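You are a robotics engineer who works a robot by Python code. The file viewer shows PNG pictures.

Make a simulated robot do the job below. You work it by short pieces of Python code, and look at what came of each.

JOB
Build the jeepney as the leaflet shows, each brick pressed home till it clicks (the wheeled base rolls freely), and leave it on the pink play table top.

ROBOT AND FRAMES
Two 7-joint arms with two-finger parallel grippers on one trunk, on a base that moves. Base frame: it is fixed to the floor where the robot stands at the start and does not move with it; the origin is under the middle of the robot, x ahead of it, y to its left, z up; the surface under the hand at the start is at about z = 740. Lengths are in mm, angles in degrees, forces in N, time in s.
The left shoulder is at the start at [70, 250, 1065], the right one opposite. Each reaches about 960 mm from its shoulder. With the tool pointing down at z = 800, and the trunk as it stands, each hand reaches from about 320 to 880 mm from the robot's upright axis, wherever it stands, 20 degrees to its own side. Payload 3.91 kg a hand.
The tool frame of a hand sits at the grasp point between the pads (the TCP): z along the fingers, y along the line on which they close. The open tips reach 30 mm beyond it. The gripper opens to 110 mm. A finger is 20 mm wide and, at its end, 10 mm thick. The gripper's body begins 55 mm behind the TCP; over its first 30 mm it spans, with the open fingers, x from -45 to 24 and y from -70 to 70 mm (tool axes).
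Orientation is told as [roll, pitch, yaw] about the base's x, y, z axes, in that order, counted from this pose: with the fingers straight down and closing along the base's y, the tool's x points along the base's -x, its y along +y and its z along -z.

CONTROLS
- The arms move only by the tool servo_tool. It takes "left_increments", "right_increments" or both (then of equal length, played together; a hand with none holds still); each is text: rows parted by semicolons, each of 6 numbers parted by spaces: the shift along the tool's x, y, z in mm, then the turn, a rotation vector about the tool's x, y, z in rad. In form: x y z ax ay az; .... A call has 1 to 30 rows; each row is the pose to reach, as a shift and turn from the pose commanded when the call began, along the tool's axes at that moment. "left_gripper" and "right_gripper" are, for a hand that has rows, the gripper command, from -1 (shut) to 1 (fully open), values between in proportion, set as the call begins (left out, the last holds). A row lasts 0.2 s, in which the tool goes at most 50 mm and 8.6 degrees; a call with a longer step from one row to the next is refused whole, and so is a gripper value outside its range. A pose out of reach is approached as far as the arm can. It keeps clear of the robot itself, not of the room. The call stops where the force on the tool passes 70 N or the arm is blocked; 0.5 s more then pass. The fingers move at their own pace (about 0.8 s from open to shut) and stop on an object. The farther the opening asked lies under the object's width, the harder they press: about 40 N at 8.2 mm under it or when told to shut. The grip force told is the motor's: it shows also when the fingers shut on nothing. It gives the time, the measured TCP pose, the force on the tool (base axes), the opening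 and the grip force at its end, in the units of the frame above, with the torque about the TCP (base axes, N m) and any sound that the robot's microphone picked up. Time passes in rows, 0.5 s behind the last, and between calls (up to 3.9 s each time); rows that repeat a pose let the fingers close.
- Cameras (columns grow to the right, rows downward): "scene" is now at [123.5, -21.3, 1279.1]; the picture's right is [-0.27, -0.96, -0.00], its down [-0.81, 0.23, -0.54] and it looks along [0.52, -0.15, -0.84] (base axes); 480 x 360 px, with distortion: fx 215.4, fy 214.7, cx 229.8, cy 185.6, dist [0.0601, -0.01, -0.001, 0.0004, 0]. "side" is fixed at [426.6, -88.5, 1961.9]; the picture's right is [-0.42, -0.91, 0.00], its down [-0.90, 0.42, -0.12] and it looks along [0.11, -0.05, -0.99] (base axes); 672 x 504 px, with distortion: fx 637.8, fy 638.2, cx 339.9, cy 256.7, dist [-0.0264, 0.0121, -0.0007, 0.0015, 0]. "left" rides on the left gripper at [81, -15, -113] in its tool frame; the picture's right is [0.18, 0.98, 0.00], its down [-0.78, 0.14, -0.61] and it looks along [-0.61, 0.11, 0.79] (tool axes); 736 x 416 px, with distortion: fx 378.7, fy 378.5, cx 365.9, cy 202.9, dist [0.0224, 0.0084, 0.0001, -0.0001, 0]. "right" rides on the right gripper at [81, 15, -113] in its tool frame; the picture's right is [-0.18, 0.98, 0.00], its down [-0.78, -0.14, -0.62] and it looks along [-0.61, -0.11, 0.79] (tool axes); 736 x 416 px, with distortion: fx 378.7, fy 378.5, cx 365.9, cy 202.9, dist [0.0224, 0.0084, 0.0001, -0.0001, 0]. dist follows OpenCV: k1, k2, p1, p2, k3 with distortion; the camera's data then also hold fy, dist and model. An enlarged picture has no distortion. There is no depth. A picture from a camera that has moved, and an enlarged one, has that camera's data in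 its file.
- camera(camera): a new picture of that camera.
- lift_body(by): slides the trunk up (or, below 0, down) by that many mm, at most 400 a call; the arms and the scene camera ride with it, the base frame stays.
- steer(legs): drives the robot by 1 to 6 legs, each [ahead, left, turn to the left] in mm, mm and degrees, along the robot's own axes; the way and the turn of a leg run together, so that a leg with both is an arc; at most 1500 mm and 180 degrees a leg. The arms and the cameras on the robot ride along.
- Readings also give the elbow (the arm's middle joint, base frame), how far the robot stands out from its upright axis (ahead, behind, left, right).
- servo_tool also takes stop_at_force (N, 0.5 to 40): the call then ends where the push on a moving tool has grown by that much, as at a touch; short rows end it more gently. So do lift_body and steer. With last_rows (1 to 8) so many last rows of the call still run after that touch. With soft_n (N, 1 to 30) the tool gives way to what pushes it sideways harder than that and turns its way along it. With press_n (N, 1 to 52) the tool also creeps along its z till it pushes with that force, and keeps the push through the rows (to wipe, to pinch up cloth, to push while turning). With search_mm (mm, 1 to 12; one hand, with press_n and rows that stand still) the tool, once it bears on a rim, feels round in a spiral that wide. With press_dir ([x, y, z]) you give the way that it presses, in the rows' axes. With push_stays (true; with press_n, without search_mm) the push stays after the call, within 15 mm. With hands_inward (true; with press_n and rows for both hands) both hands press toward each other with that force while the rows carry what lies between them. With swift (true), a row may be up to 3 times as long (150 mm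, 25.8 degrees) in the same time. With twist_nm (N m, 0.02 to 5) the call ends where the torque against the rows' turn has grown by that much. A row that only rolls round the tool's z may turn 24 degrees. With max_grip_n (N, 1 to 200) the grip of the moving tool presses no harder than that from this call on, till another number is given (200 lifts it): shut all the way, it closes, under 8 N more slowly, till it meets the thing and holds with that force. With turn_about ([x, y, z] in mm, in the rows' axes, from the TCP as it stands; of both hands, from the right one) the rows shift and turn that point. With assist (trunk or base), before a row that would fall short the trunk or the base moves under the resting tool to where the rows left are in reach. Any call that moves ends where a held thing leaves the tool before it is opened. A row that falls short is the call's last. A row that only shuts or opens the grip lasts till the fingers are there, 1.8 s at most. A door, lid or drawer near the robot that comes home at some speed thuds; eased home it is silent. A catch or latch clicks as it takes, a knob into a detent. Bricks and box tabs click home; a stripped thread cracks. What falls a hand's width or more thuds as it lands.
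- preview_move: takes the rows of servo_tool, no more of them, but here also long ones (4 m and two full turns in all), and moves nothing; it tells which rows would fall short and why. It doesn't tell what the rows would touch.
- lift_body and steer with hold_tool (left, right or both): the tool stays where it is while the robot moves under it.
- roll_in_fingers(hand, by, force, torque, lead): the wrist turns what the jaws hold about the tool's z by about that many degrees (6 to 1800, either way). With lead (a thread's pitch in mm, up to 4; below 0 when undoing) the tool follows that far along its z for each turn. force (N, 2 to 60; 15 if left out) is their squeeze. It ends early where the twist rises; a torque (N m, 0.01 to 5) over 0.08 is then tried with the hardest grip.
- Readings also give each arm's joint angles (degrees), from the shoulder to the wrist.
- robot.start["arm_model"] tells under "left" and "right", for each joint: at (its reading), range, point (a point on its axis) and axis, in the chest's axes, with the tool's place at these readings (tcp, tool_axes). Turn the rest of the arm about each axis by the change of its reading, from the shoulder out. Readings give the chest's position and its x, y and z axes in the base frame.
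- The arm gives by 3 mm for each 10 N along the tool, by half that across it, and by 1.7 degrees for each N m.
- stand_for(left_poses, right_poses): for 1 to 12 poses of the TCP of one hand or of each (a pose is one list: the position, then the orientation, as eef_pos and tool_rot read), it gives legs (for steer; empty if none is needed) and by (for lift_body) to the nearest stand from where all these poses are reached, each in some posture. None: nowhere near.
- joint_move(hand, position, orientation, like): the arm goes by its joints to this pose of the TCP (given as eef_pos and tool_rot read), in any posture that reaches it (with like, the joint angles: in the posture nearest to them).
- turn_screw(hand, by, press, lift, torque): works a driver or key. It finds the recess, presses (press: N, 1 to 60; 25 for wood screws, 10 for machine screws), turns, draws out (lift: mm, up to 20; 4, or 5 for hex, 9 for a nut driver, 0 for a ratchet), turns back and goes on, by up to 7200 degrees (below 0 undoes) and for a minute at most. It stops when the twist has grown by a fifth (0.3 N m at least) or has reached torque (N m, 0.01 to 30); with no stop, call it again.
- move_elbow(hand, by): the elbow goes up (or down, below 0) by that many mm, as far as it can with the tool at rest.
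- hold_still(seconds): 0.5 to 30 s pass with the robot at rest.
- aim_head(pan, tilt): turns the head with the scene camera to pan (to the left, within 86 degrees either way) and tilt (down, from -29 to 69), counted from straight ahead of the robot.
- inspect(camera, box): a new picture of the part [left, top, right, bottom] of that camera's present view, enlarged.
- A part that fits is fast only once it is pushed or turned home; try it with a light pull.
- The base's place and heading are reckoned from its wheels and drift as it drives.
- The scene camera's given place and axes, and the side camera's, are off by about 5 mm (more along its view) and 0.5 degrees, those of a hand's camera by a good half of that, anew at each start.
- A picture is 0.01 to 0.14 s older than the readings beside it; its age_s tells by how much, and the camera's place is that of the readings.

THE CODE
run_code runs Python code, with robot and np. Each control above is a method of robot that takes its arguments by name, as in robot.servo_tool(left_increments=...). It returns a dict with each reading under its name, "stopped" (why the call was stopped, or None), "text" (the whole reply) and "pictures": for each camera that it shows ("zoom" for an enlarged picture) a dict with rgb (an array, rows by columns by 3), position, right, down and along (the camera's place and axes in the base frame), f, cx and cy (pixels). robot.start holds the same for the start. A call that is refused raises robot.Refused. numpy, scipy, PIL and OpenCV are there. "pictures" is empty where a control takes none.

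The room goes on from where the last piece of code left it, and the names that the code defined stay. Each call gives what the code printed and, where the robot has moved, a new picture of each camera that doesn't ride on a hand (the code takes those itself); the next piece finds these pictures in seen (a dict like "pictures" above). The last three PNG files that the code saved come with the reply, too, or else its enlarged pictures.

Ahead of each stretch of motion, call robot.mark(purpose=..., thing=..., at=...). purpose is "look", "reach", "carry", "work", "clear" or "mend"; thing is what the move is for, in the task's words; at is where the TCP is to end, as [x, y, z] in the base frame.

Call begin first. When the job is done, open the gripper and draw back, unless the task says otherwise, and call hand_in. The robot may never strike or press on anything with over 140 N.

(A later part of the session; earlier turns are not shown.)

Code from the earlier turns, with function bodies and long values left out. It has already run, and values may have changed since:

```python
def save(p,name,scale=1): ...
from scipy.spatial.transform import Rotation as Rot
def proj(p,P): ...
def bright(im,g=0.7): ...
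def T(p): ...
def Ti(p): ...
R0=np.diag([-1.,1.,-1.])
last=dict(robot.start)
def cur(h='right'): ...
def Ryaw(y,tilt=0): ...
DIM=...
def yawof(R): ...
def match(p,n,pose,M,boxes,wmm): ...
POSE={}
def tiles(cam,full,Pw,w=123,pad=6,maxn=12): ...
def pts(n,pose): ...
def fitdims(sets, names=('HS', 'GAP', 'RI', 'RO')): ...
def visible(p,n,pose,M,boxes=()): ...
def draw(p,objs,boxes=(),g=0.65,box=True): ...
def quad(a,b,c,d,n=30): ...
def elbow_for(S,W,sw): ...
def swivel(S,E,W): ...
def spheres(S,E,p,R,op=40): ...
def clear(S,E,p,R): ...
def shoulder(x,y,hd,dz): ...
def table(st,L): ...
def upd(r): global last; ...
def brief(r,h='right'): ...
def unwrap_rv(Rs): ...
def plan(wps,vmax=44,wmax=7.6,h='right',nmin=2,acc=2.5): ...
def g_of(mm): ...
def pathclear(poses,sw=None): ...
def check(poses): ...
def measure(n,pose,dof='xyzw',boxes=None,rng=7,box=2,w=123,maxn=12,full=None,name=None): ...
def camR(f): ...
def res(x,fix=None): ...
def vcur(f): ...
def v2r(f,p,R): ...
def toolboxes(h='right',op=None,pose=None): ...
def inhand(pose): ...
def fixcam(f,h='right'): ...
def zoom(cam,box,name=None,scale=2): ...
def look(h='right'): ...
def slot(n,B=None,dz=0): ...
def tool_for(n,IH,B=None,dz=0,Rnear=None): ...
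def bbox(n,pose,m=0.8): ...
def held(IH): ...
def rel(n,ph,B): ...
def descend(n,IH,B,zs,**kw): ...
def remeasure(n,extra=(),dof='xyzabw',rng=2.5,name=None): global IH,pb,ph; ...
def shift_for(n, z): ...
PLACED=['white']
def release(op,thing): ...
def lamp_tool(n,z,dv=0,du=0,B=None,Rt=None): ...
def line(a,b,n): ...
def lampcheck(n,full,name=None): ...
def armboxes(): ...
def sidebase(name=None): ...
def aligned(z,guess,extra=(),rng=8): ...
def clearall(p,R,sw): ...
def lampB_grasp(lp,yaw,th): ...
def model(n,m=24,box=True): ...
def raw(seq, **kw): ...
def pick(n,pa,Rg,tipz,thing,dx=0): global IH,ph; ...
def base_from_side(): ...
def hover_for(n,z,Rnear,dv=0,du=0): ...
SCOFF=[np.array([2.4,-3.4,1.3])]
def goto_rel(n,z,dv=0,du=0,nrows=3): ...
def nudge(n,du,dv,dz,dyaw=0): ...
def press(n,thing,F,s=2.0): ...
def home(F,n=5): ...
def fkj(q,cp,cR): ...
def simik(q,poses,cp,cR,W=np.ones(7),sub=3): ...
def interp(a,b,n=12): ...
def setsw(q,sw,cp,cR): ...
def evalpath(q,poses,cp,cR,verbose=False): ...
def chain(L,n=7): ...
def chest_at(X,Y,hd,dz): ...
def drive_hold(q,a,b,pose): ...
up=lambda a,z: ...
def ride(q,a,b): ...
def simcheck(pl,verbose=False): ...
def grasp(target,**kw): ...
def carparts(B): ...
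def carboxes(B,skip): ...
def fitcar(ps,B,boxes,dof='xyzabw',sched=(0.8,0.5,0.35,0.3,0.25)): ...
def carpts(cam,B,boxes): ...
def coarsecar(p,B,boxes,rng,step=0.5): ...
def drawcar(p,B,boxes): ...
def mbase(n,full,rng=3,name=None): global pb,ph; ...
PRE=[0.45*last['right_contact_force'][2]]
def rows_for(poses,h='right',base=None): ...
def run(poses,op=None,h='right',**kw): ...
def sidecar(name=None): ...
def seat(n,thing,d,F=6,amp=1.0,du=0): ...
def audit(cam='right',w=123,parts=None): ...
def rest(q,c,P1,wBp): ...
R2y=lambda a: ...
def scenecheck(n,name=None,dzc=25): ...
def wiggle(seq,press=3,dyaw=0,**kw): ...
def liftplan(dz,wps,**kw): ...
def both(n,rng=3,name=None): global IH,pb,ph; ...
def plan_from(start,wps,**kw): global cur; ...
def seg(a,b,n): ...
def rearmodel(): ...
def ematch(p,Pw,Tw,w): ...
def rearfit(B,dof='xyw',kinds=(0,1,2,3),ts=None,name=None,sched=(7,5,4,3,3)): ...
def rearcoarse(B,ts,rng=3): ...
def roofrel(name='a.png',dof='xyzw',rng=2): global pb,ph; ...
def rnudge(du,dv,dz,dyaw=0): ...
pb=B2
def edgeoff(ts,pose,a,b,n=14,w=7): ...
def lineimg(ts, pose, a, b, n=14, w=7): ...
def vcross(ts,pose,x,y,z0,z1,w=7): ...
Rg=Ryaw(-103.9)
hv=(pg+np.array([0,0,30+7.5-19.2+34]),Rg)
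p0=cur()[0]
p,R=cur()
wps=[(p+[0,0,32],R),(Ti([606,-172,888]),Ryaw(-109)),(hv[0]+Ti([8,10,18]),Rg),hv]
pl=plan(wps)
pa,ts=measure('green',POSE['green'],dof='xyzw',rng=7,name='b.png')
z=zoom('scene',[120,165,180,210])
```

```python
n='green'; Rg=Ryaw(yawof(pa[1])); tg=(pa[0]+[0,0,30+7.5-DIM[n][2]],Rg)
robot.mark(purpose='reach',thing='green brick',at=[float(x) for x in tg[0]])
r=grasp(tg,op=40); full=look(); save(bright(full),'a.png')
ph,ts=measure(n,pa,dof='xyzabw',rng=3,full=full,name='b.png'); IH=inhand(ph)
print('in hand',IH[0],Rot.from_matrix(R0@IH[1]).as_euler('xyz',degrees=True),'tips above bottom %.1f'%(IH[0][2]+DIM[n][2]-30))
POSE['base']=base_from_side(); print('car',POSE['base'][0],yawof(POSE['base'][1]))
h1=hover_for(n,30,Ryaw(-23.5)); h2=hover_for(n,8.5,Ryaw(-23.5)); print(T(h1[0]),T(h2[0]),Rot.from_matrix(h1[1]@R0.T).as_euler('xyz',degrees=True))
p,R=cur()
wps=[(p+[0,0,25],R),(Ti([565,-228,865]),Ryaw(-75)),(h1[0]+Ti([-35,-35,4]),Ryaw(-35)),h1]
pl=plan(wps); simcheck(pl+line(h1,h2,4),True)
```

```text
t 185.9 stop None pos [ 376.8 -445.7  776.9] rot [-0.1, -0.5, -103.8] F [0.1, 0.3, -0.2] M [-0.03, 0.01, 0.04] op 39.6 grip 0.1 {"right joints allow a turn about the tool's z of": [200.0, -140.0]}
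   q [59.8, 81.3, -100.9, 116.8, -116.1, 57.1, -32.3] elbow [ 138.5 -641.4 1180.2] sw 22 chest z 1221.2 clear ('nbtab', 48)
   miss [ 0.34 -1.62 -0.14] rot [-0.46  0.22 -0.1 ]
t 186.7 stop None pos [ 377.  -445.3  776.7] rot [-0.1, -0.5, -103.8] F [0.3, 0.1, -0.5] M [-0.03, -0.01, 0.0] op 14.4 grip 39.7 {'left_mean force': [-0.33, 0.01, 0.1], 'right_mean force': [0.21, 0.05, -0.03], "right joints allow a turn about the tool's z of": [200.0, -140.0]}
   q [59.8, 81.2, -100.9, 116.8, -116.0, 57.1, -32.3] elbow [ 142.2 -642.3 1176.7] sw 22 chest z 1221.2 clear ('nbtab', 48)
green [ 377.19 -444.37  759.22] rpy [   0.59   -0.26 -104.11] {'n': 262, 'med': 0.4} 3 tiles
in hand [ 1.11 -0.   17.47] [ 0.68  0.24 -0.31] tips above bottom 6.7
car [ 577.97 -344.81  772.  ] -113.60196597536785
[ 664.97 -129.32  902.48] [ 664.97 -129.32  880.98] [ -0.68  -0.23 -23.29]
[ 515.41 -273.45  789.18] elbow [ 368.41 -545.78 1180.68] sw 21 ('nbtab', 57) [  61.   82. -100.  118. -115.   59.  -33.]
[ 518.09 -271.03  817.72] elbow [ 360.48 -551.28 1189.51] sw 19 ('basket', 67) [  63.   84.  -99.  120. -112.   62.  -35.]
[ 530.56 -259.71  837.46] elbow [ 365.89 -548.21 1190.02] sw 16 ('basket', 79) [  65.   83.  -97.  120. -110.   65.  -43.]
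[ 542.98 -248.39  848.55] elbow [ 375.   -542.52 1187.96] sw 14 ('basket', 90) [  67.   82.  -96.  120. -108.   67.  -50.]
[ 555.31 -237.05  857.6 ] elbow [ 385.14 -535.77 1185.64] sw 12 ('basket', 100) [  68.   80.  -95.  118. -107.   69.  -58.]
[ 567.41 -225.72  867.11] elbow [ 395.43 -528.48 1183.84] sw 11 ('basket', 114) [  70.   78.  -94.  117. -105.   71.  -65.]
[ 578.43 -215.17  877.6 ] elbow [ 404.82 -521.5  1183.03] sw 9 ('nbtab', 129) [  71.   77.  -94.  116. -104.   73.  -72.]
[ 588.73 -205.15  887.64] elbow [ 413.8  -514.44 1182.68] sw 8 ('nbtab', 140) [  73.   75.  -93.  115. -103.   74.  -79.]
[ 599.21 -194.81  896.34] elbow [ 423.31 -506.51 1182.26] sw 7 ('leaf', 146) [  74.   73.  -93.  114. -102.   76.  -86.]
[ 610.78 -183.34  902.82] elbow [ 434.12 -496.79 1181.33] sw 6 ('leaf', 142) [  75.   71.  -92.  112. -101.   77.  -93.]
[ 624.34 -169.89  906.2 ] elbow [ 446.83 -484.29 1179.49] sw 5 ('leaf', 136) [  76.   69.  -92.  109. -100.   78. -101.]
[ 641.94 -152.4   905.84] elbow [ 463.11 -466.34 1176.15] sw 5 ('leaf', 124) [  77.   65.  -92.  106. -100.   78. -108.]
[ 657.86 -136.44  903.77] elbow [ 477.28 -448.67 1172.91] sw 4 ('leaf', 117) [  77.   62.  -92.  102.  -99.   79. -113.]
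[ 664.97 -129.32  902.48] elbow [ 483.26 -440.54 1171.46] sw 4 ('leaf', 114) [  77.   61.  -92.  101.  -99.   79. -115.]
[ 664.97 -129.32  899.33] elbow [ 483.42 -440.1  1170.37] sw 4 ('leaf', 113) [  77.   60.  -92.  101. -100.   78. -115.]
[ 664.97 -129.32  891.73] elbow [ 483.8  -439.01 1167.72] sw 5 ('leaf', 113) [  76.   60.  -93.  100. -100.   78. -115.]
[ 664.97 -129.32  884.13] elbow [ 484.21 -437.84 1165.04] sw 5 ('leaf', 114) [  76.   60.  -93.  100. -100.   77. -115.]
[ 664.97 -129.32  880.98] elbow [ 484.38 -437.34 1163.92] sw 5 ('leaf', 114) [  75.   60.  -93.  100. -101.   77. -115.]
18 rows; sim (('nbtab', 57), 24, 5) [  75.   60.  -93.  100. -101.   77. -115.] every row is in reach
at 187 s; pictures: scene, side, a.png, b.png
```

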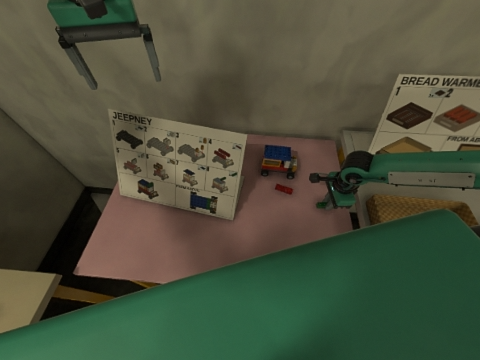

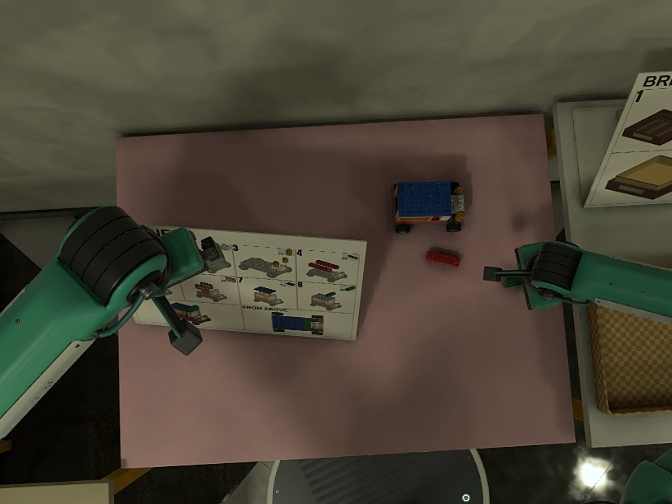

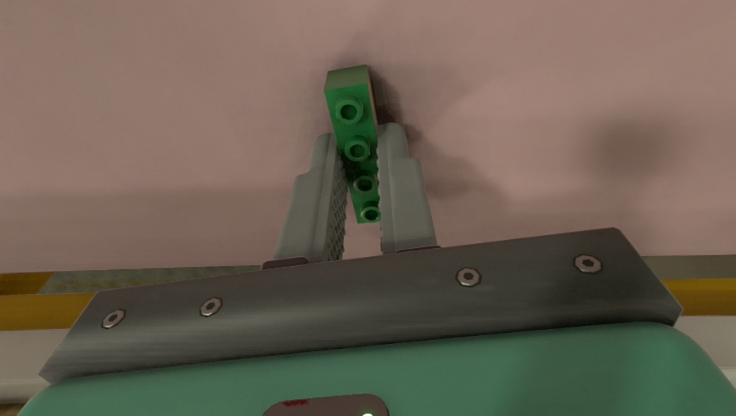

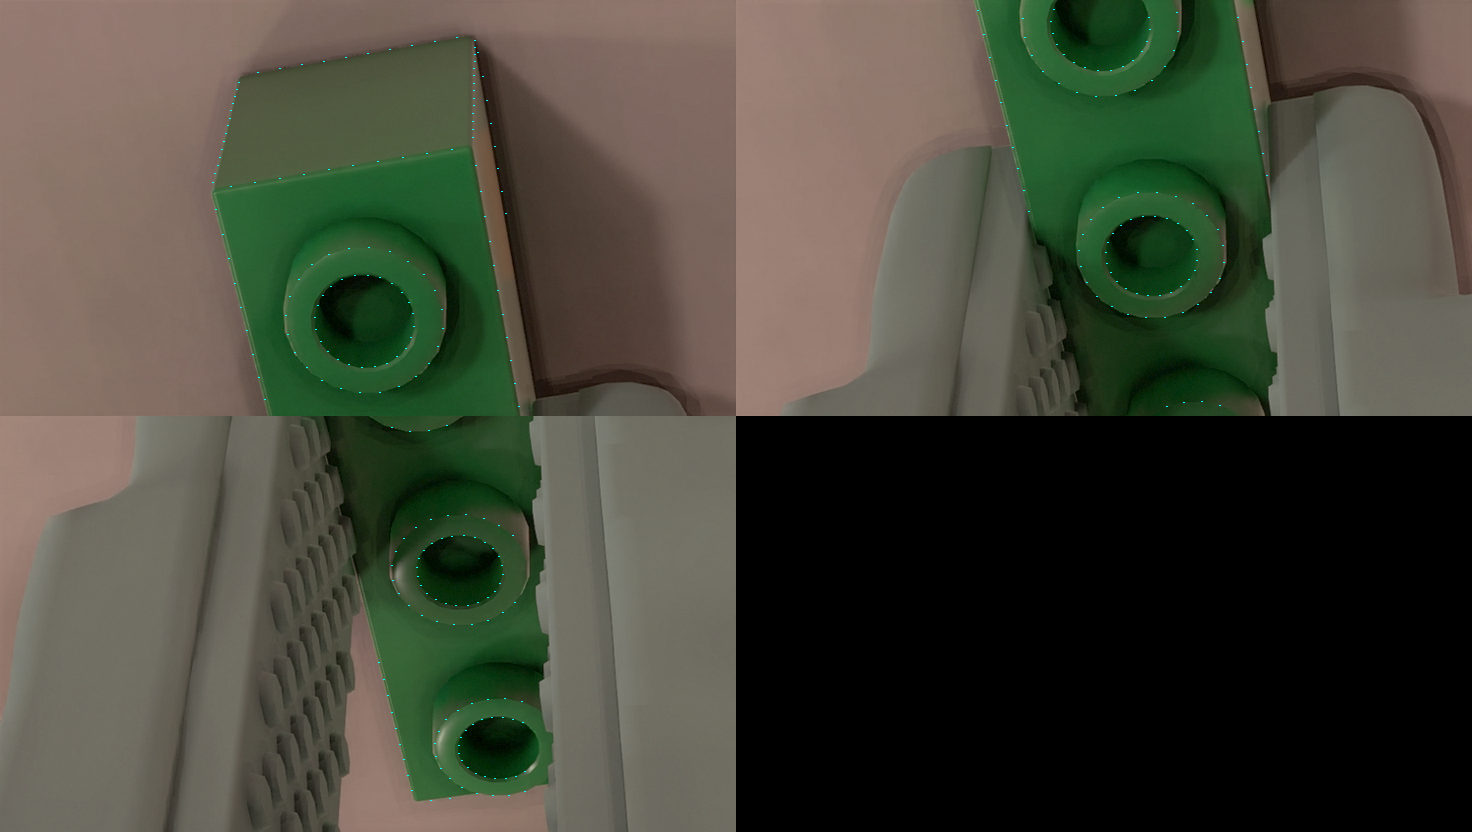

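```python
robot.mark(purpose='carry',thing='green brick',at=[float(x) for x in h2[0]])
r=run(pl+line(h1,h2,4))
d=both('green',4,'b.png')
scenecheck('green','c.png',45)
```

```text
t 190.8 stop None pos [ 567.6 -368.   883.2] rot [-0.2, 0.0, -23.2] F [-1.2, 0.2, 0.4] M [-0.01, -0.01, 0.02] op 14.4 grip 39.6 {"right joints allow a turn about the tool's z of": [290.0, -50.0]}
   q [78.0, 60.5, -95.8, 100.5, -99.4, 75.3, -115.1] elbow [ 282.9 -591.1 1172. ] sw 7 chest z 1219.6 clear ('leaf', 116)
   miss [-1.79 -0.98  2.22] rot [0.54 0.02 0.09]
green [ 566.61 -367.66  865.65] rpy [  0.46   0.25 -23.5 ] {'n': 248, 'med': 0.39} 3 tiles
in hand moved [-0.08 -0.02  0.12] {'n': 255, 'med': 0.39}
car [ 579.02 -343.76  772.  ] [  -0.14    0.25 -113.55] {'n': 1282, 'med': 0.25} 4 tiles
green bottom rel. to its place (u,v,z) [ 2.43 -2.08 10.72] lean(u,v) deg [0.12 0.09] yaw 0.04
scene cam minus hand cam (u,v) [0.16 0.02] {'n': 157, 'med': 0.18} car {'n': 887, 'med': 0.27} [ 2.49 -2.96  2.15] [0.01 0.27 0.46]
at 191 s; pictures: scene, side, a.png, b.png, c.png
```

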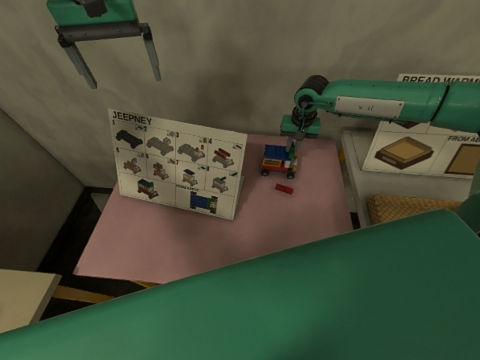

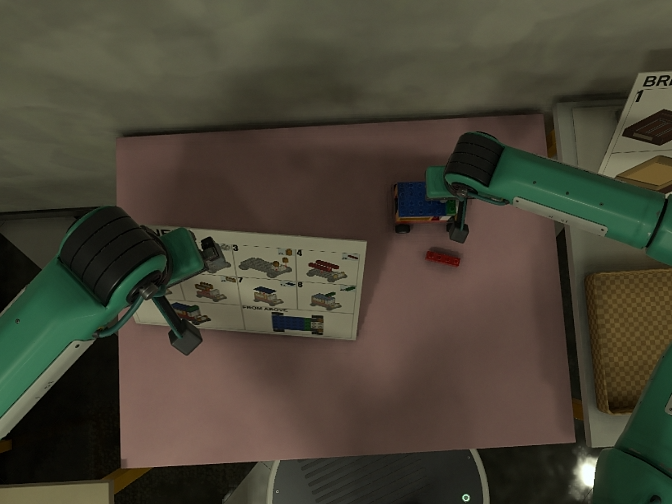

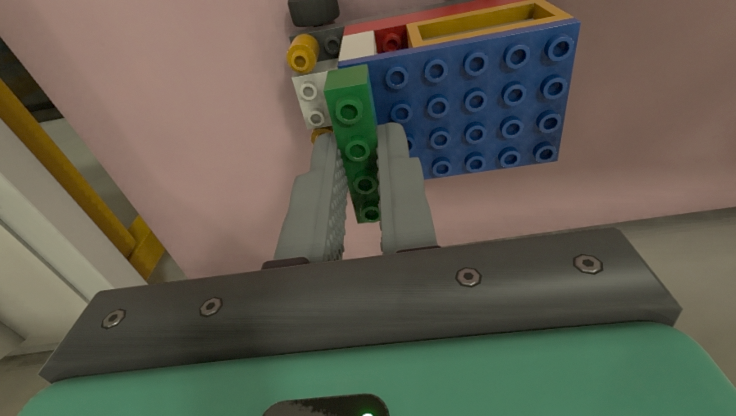

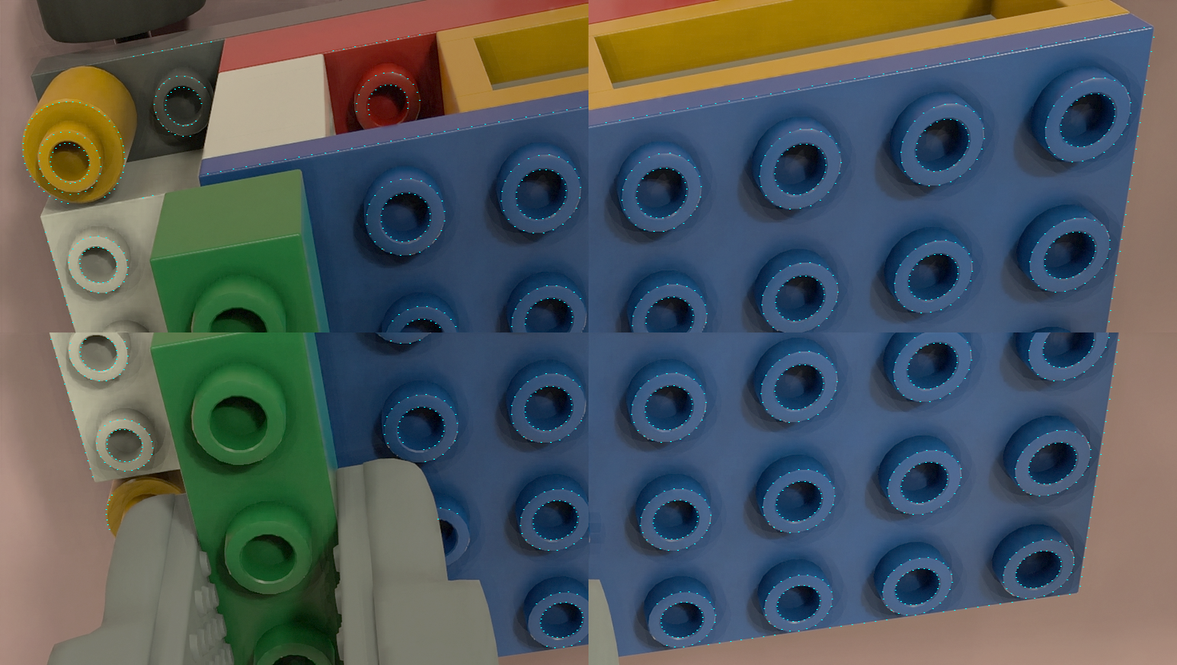

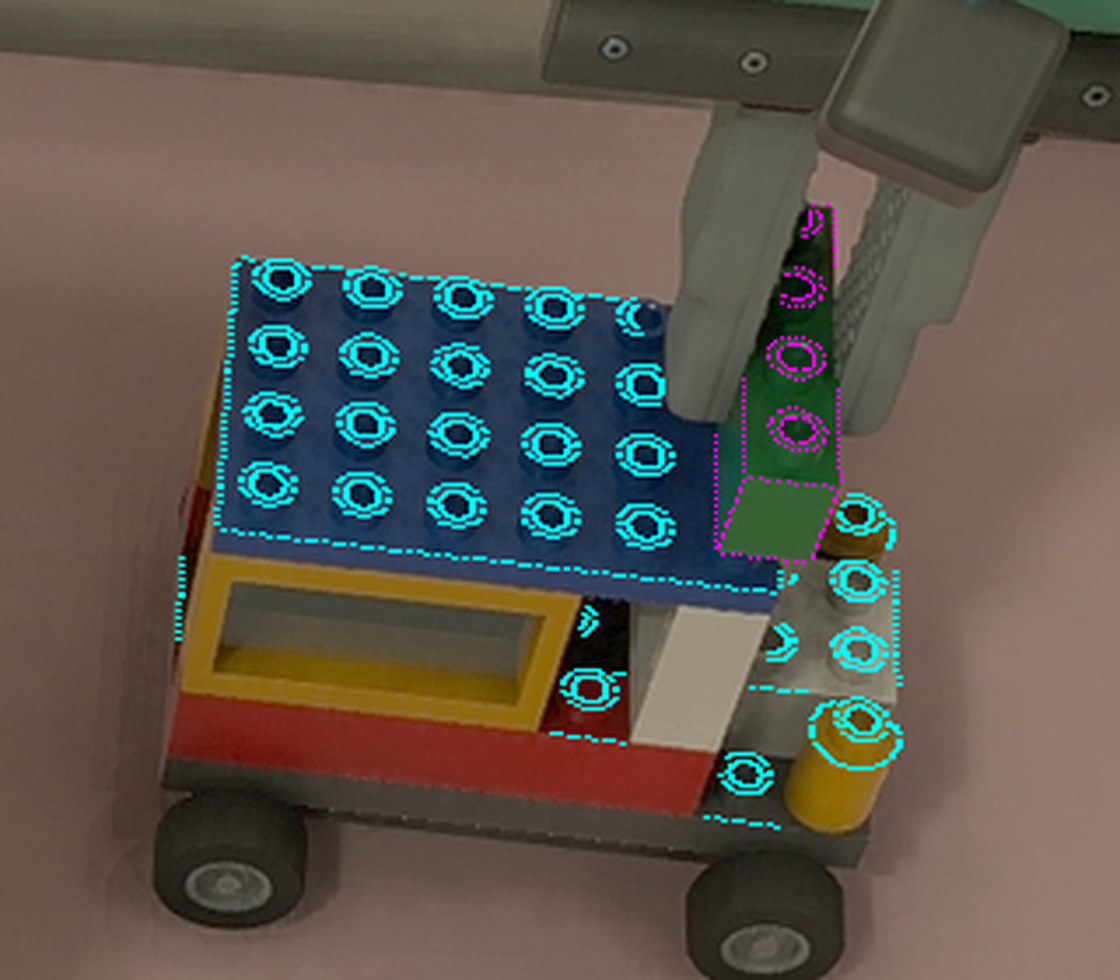

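```python
robot.mark(purpose='carry',thing='green brick',at=[float(x) for x in shift_for('green',5.2)[0]])
p,R=cur(); tg=shift_for('green',5.2); tg=(tg[0]+0.3*pb[1][:,1],R)
r=run(line((p,R),tg,3)); full=look(); save(bright(full),'a.png'); d=mbase('green',full)
scenecheck('green','c.png',45)
```

```text
t 191.6 stop None pos [ 570.4 -366.6  877.2] rot [-0.4, 0.0, -23.4] F [0.4, 0.0, 1.6] M [0.0, -0.04, 0.0] op 14.4 grip 40.4 {"right joints allow a turn about the tool's z of": [290.0, -50.0]}
   q [77.5, 59.9, -96.0, 99.7, -99.7, 74.8, -115.2] elbow [ 285.2 -583.7 1171.7] sw 7 chest z 1219.6 clear ('leaf', 114)
   miss [-0.35  0.09 -0.48] rot [-0.18  0.08 -0.2 ]
car [ 579.27 -343.53  772.62] [  -0.12    0.07 -113.72] {'n': 1117, 'med': 0.23} 4 tiles
green bottom rel. to its place (u,v,z) [ 0.71 -0.09  4.02] lean(u,v) deg [0.1 0.1] yaw 0.01
scene cam minus hand cam (u,v) [0.16 0.08] {'n': 168, 'med': 0.2} car {'n': 905, 'med': 0.3} [ 2.4  -3.12  1.31] [-0.14  0.34  0.31]
at 192 s; pictures: scene, side, a.png, c.png
```

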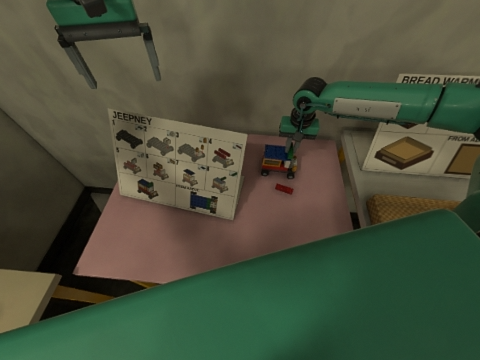

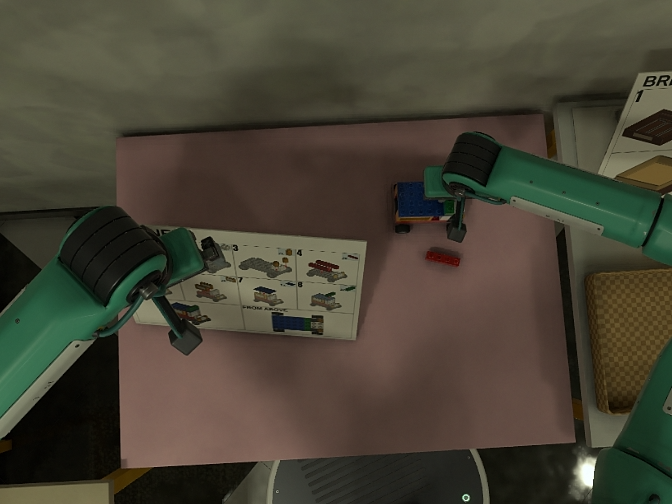

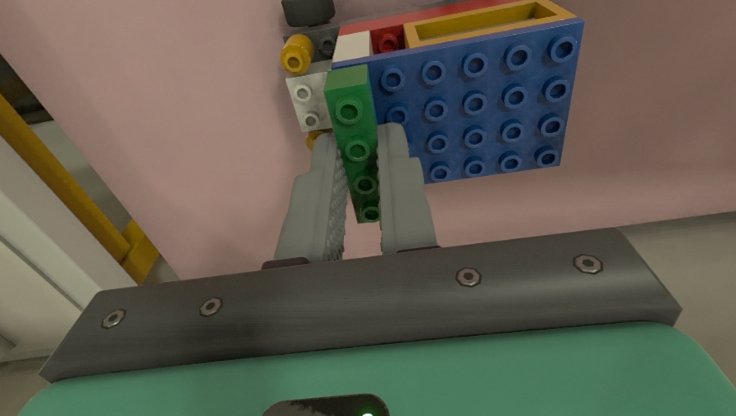

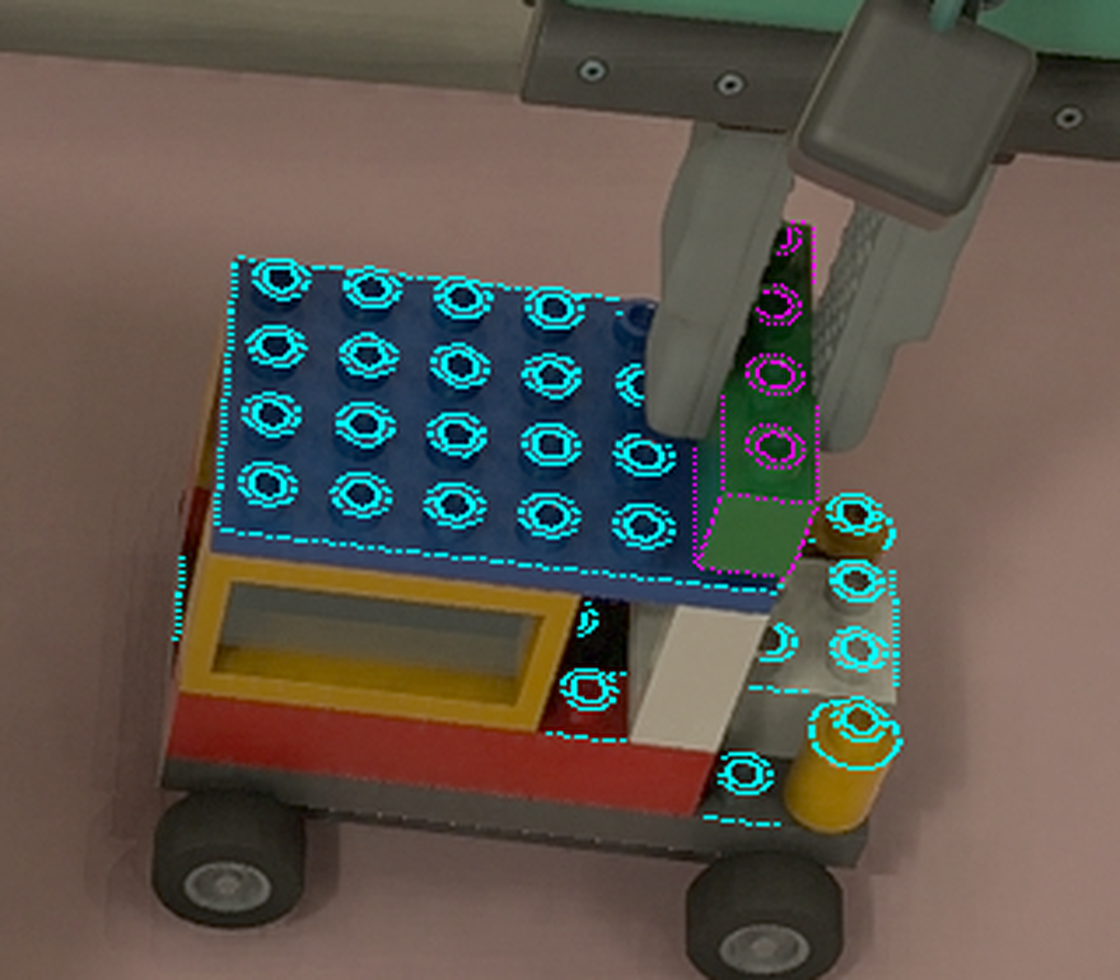

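```python
robot.mark(purpose='carry',thing='green brick',at=[float(x) for x in shift_for('green',5.0)[0]])
r=raw([(0,0,1.6),(-0.75,0.3,1.6),(-0.75,0.3,1.4)])
full=look(); d=mbase('green',full)
scenecheck('green',None,45)
```

```text
t 192.4 stop None pos [ 571.3 -367.1  877.7] rot [-0.4, 0.0, -23.4] F [-0.1, -0.3, -0.9] M [0.01, -0.01, 0.0] op 14.4 grip 39.9 {"right joints allow a turn about the tool's z of": [290.0, -50.0]}
   q [77.6, 59.8, -95.9, 99.6, -99.6, 74.9, -115.3] elbow [ 286.5 -585.3 1170.5] sw 7 chest z 1219.6 clear ('leaf', 114)
car [ 578.88 -344.43  771.96] [  -0.14    0.06 -113.72] {'n': 1137, 'med': 0.22} 4 tiles
green bottom rel. to its place (u,v,z) [-0.17  0.91  5.18] lean(u,v) deg [0.11 0.09] yaw 0.02
scene cam minus hand cam (u,v) [0.11 0.06] {'n': 162, 'med': 0.21} car {'n': 873, 'med': 0.31} [ 2.89 -2.21  1.95] [-0.17  0.37  0.27]
at 192 s; pictures: scene, side, 995_zoom.png, 996_zoom.png, 998_zoom.png
```

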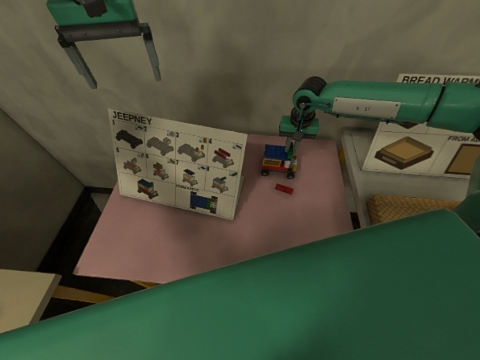

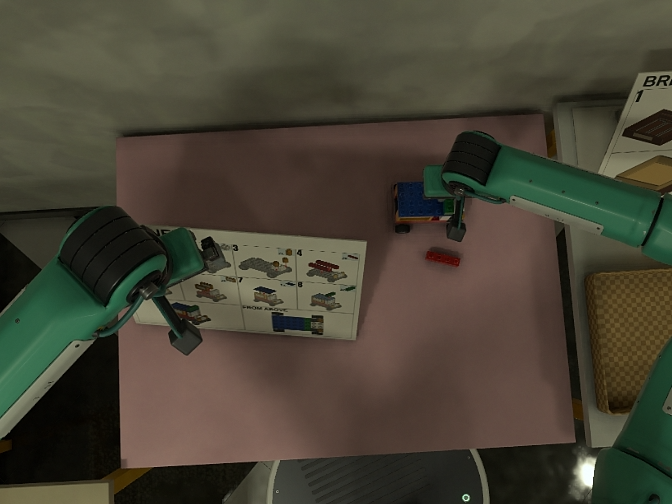

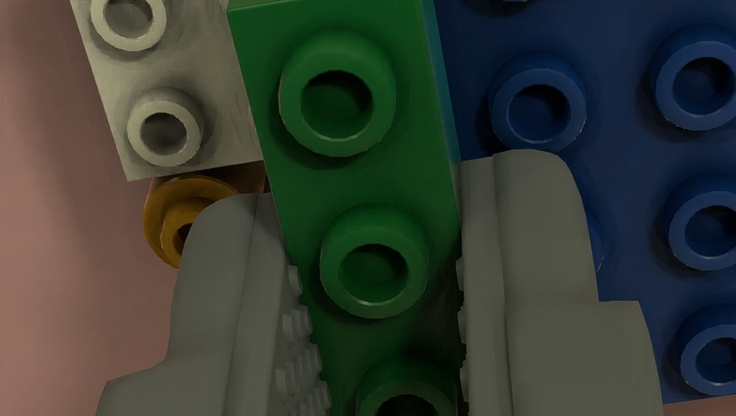

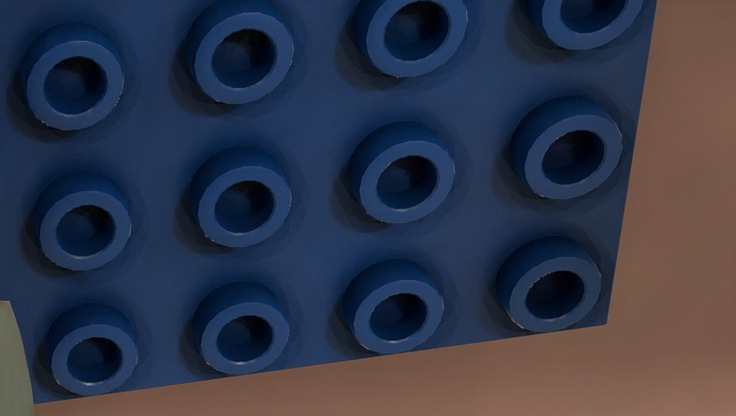

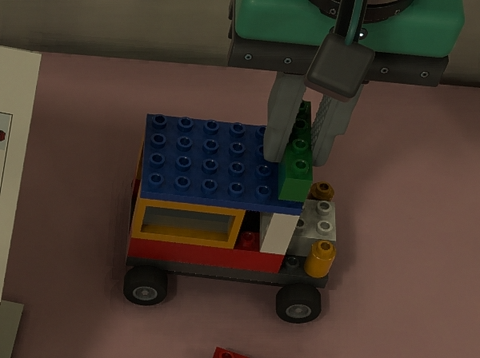

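```python
d=seat('green','green brick',[0,0.6],5,0.9)
```

```text
t 194.0 stop None pos [ 571.4 -366.4  875.2] rot [-0.3, -0.2, -23.3] F [-1.1, 0.5, 5.5] M [-0.01, 0.04, 0.01] op 14.4 grip 39.6 {'right_still pressing with': 5, "right joints allow a turn about the tool's z of": [290.0, -50.0]}
   q [77.3, 59.6, -95.9, 99.3, -99.8, 74.6, -115.4] elbow [ 284.8 -581.4 1170.2] sw 7 chest z 1220.8 clear ('leaf', 114)
green [ 570.45 -366.11  857.64] rpy [  0.43   0.04 -23.57] {'n': 248, 'med': 0.36} 3 tiles
in hand moved [ 0.02  0.01 -0.04] {'n': 245, 'med': 0.36}
car [ 579.76 -343.81  771.93] [   0.      0.14 -113.53] {'n': 1092, 'med': 0.27} 4 tiles
green bottom rel. to its place (u,v,z) [-0.16  0.35  2.78] lean(u,v) deg [0.35 0.04] yaw -0.04
at 194 s; pictures: scene, side, a.png
```

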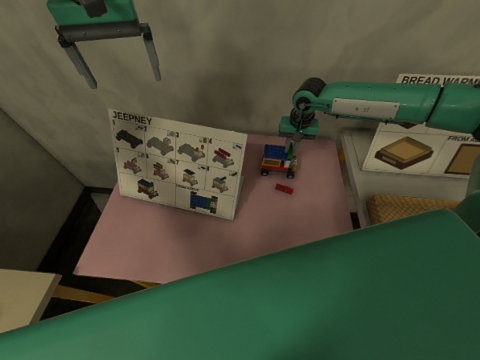

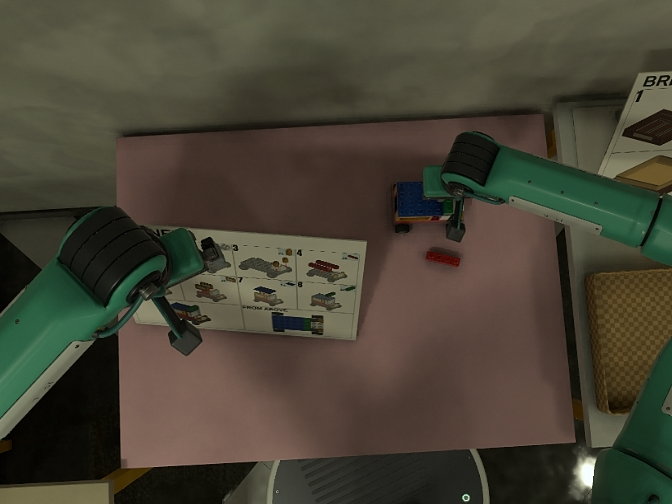

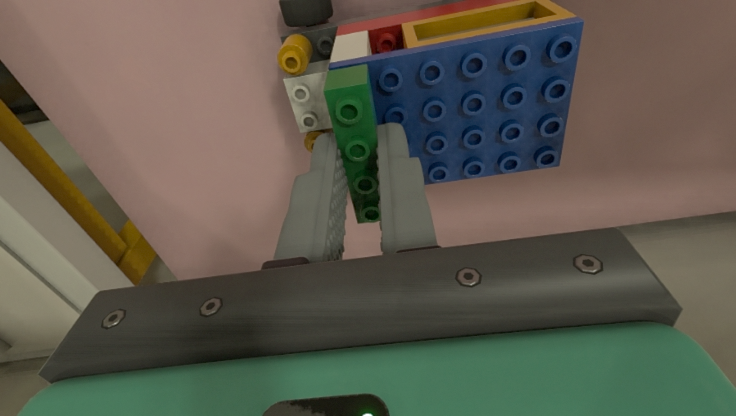

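```python
robot.mark(purpose='work',thing='green brick',at=[float(x) for x in shift_for('green',0)[0]])
r=home(30); Fz=last['right_contact_force'][2]
d=both('green',4)
z=zoom('right',[300,20,423,120]); save(bright(z),'b.png',2)
```

```text
t 195.2 stop None pos [ 571.8 -364.8  872.1] rot [-0.1, -0.3, -23.4] F [-0.6, 0.4, 30.0] M [0.0, 0.11, -0.02] op 14.4 grip 40.2 {'left_mean force': [0.01, 0.22, -0.13], 'right_mean force': [-0.18, 0.12, 20.39], "right joints allow a turn about the tool's z of": [290.0, -50.0], 'heard': 'click'}
   q [76.7, 59.2, -95.8, 98.7, -100.1, 74.0, -115.5] elbow [ 290.  -582.6 1167.8] sw 7 chest z 1220.7 clear ('leaf', 113)
green [ 570.92 -364.49  854.5 ] rpy [  0.36  -0.22 -23.65] {'n': 259, 'med': 0.38} 3 tiles
in hand moved [-0.02 -0.01  0.03] {'n': 256, 'med': 0.38}
car [ 580.27 -342.03  772.02] [  -0.12    0.2  -113.6 ] {'n': 1058, 'med': 0.23} 4 tiles
green bottom rel. to its place (u,v,z) [-0.08  0.36 -0.42] lean(u,v) deg [ 0.32 -0.32] yaw -0.06
at 195 s; pictures: scene, side, a.png, b.png
```

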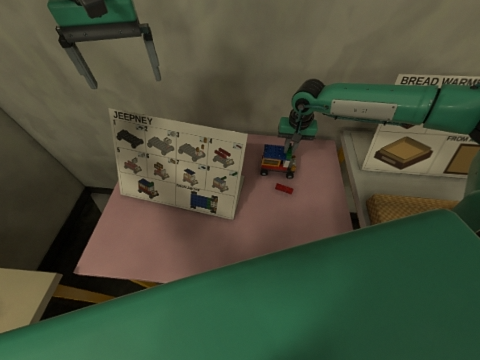

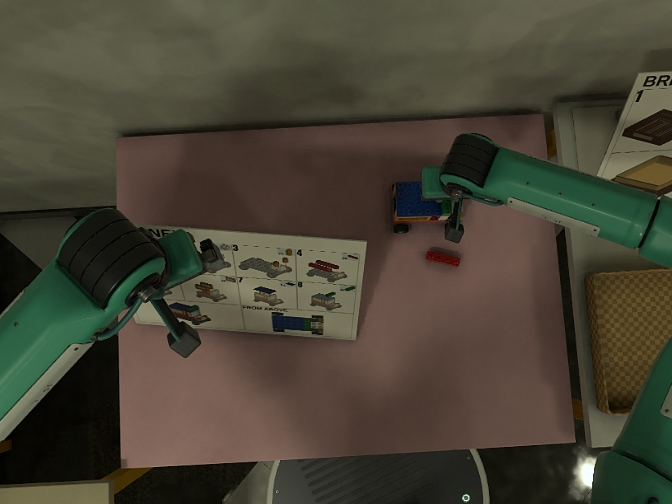

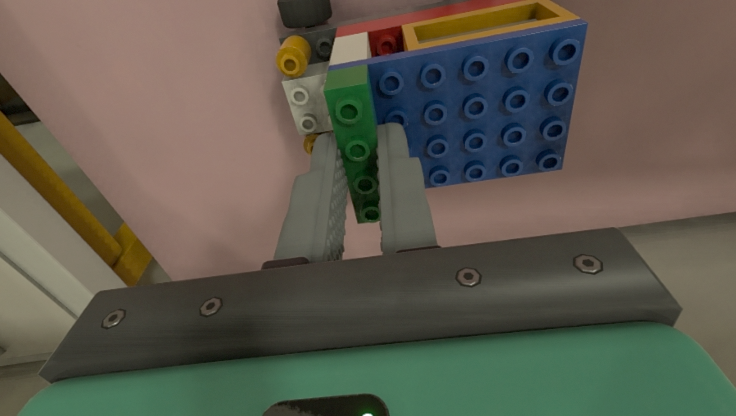

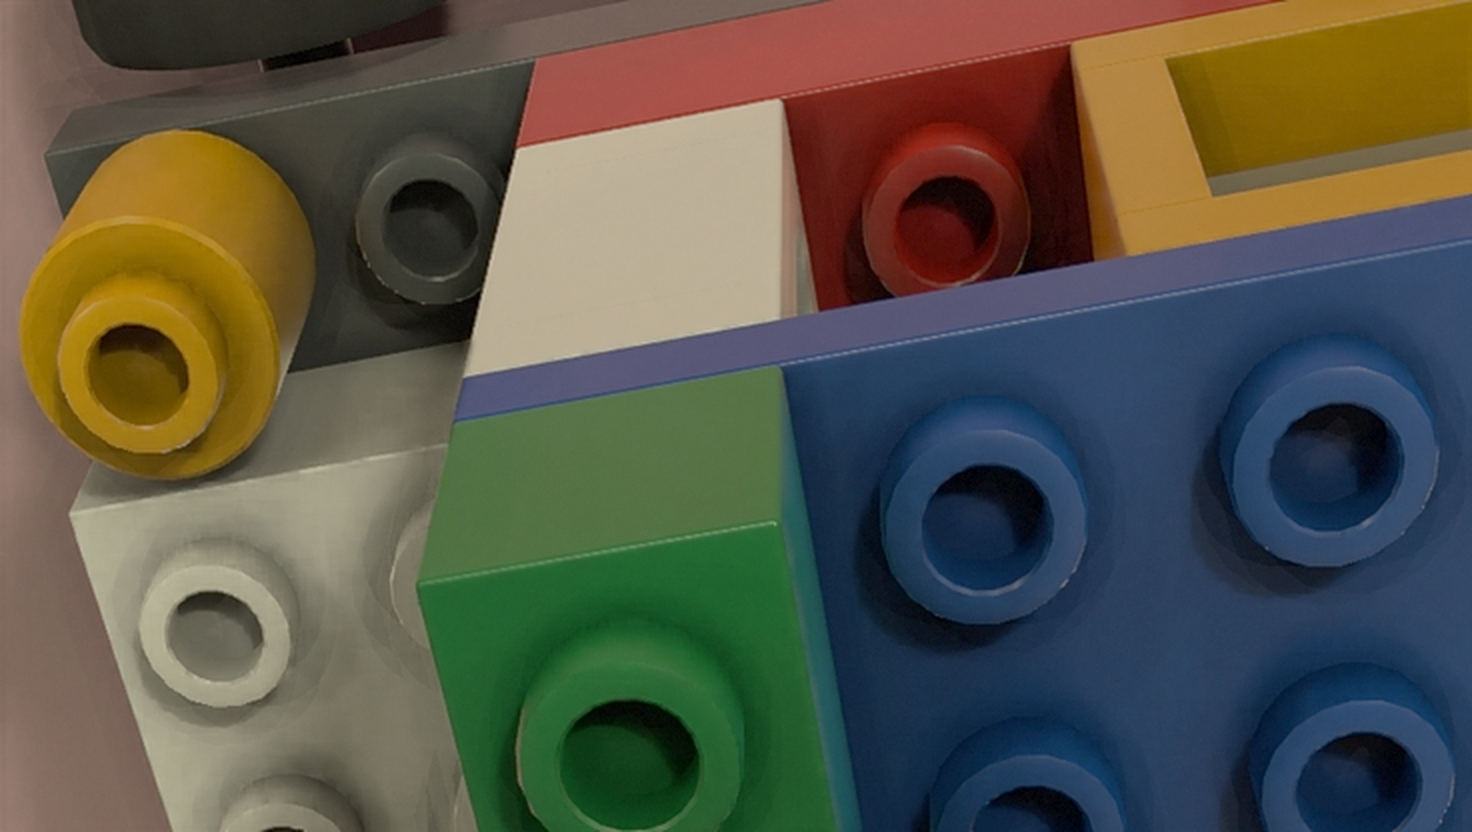

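```python
PLACED.append('green'); PRE[0]=0.42*Fz
p,R=cur(); fin=(Ti([620,-155,990]),Ryaw(-23.5))
pl=plan([(p+[0,0,40],R),fin],vmax=36); simcheck(pl,True)
release(32,'green brick')
p,R=cur(); pl=plan([(p+[0,0,40],R),fin],vmax=36)
robot.mark(purpose='clear',thing='jeepney',at=[float(x) for x in fin[0]])
r=run(pl,op=110)
full=look(); save(bright(full),'a.png',1.5)
z=sidecar('b.png')
```

```text
[ 666.38 -126.36  882.5 ] elbow [ 484.72 -434.44 1169.97] sw 7 ('leaf', 112) [  78.   60.  -95.   99.  -99.   75. -116.]
[ 666.38 -126.36  906.75] elbow [ 483.24 -438.11 1178.52] sw 5 ('leaf', 112) [  80.   60.  -95.  100.  -98.   78. -115.]
[ 660.24 -130.16  940.22] elbow [ 477.72 -447.13 1190.27] sw 4 ('leaf', 113) [  82.   62.  -93.  103.  -96.   81. -115.]
[ 642.61 -141.04  967.82] elbow [ 465.07 -463.58 1200.05] sw 3 ('leaf', 114) [  84.   65.  -92.  107.  -95.   84. -114.]
[ 627.11 -150.61  983.81] elbow [ 453.74 -476.55 1205.47] sw 2 ('leaf', 120) [  86.   68.  -92.  111.  -94.   85. -113.]
[ 620. -155.  990.] elbow [ 448.41 -482.23 1207.48] sw 2 ('leaf', 124) [  86.   69.  -91.  112.  -93.   86. -113.]
6 rows; sim (('leaf', 112), 29, 2) [  86.   69.  -91.  112.  -93.   86. -113.] every row is in reach
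op 32.4 F [-0.1, 0.3, -0.7] None
t 198.3 stop None pos [ 517.7 -374.3  986. ] rot [-0.4, -0.2, -23.2] F [-0.5, -1.4, 0.5] M [0.0, -0.01, 0.01] op 109.8 grip 0.0 {"right joints allow a turn about the tool's z of": [280.0, -60.0]}
   q [84.6, 69.1, -90.1, 113.1, -94.3, 86.2, -112.5] elbow [ 238.7 -612.7 1205.1] sw 2 chest z 1220.0 clear ('leaf', 122)
   miss [-0.4  -0.14 -4.  ] rot [-0.45 -0.03  0.3 ]
side: car moved (u,v) [-2.99  1.37] yaw 0.12 total [17.86 15.23] {'n': 810, 'med': 0.19}
at 198 s; pictures: scene, side, a.png, b.png
```

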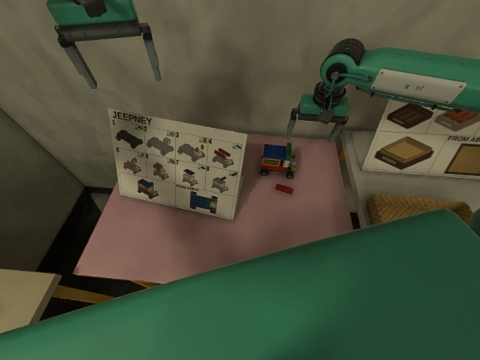

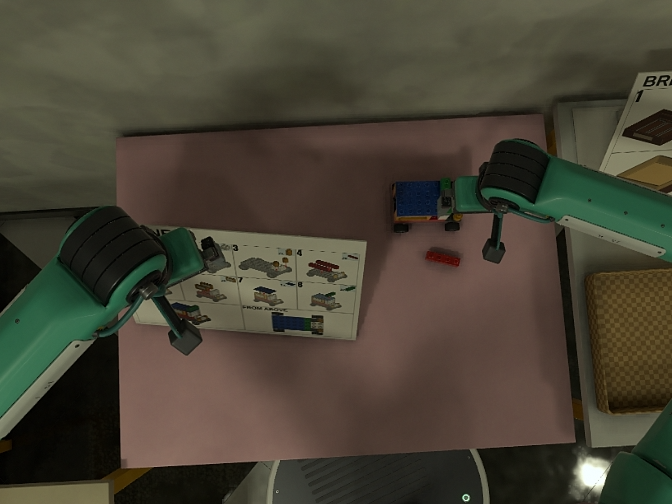

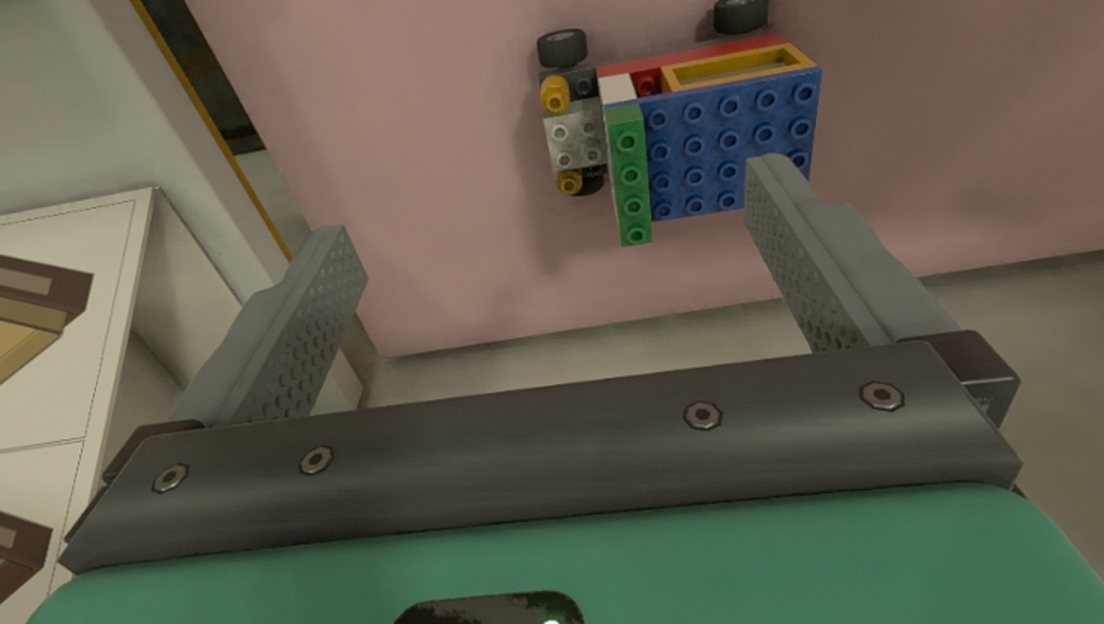

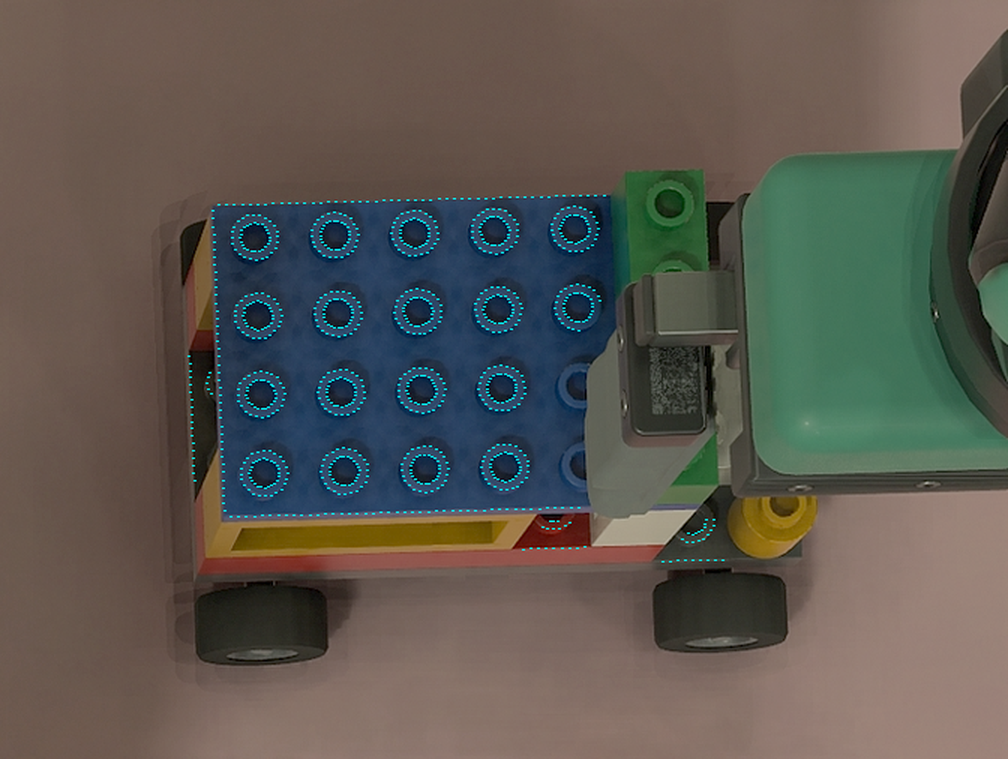

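```python
ts=audit()
z=zoom('right',[345,0,560,175]); save(bright(z),'a.png',2.2)
f=robot.camera(camera='scene')['pictures']['scene']; c=proj(f,pb[0]+SCOFF[0]+[0,0,35])[0]
zz=zoom('scene',[c[0]-40,c[1]-30,c[0]+40,c[1]+30]); save(bright(zz)[30:330,80:400],'b.png',3.5)
s0=robot.start['pictures']['side']['rgb']; s1=robot.camera(camera='side')['pictures']['side']['rgb']
save(np.hstack([bright(s0),bright(s1)]),'c.png',1.3)
```

```text
car [ 581.58 -341.37  772.61] [  -0.06    0.02 -113.49] {'n': 3487, 'med': 0.16} 4 tiles
  base   [ 0.12 -0.38 -0.34] lean [-1.42  0.14] yaw 0.04 {'n': 65, 'med': 0.32}
  white  [-0.02  0.06 -0.08] lean [0.24 0.13] yaw 0.15 {'n': 221, 'med': 0.13}
  lampA  [-0.11  0.07  0.  ] lean [0. 0.] yaw -0.00 {'n': 160, 'med': 0.27}
  lampB  [-0.12 -0.24 -0.  ] lean [0. 0.] yaw -0.00 {'n': 167, 'med': 0.33}
   red6A not seen
  red6B  [-0.71  2.22 -5.66] lean [ 0.78 -4.98] yaw 0.35 {'n': 42, 'med': 0.1}
   wind not seen
   winA not seen
   winB not seen
  blue   [-0.01  0.09 -0.1 ] lean [-0.11 -0.12] yaw -0.02 {'n': 1111, 'med': 0.19}
  green  [ 0.01 -0.13  0.29] lean [0.37 0.07] yaw -0.05 {'n': 261, 'med': 0.16}
at 198 s; pictures: a.png, b.png, c.png
```

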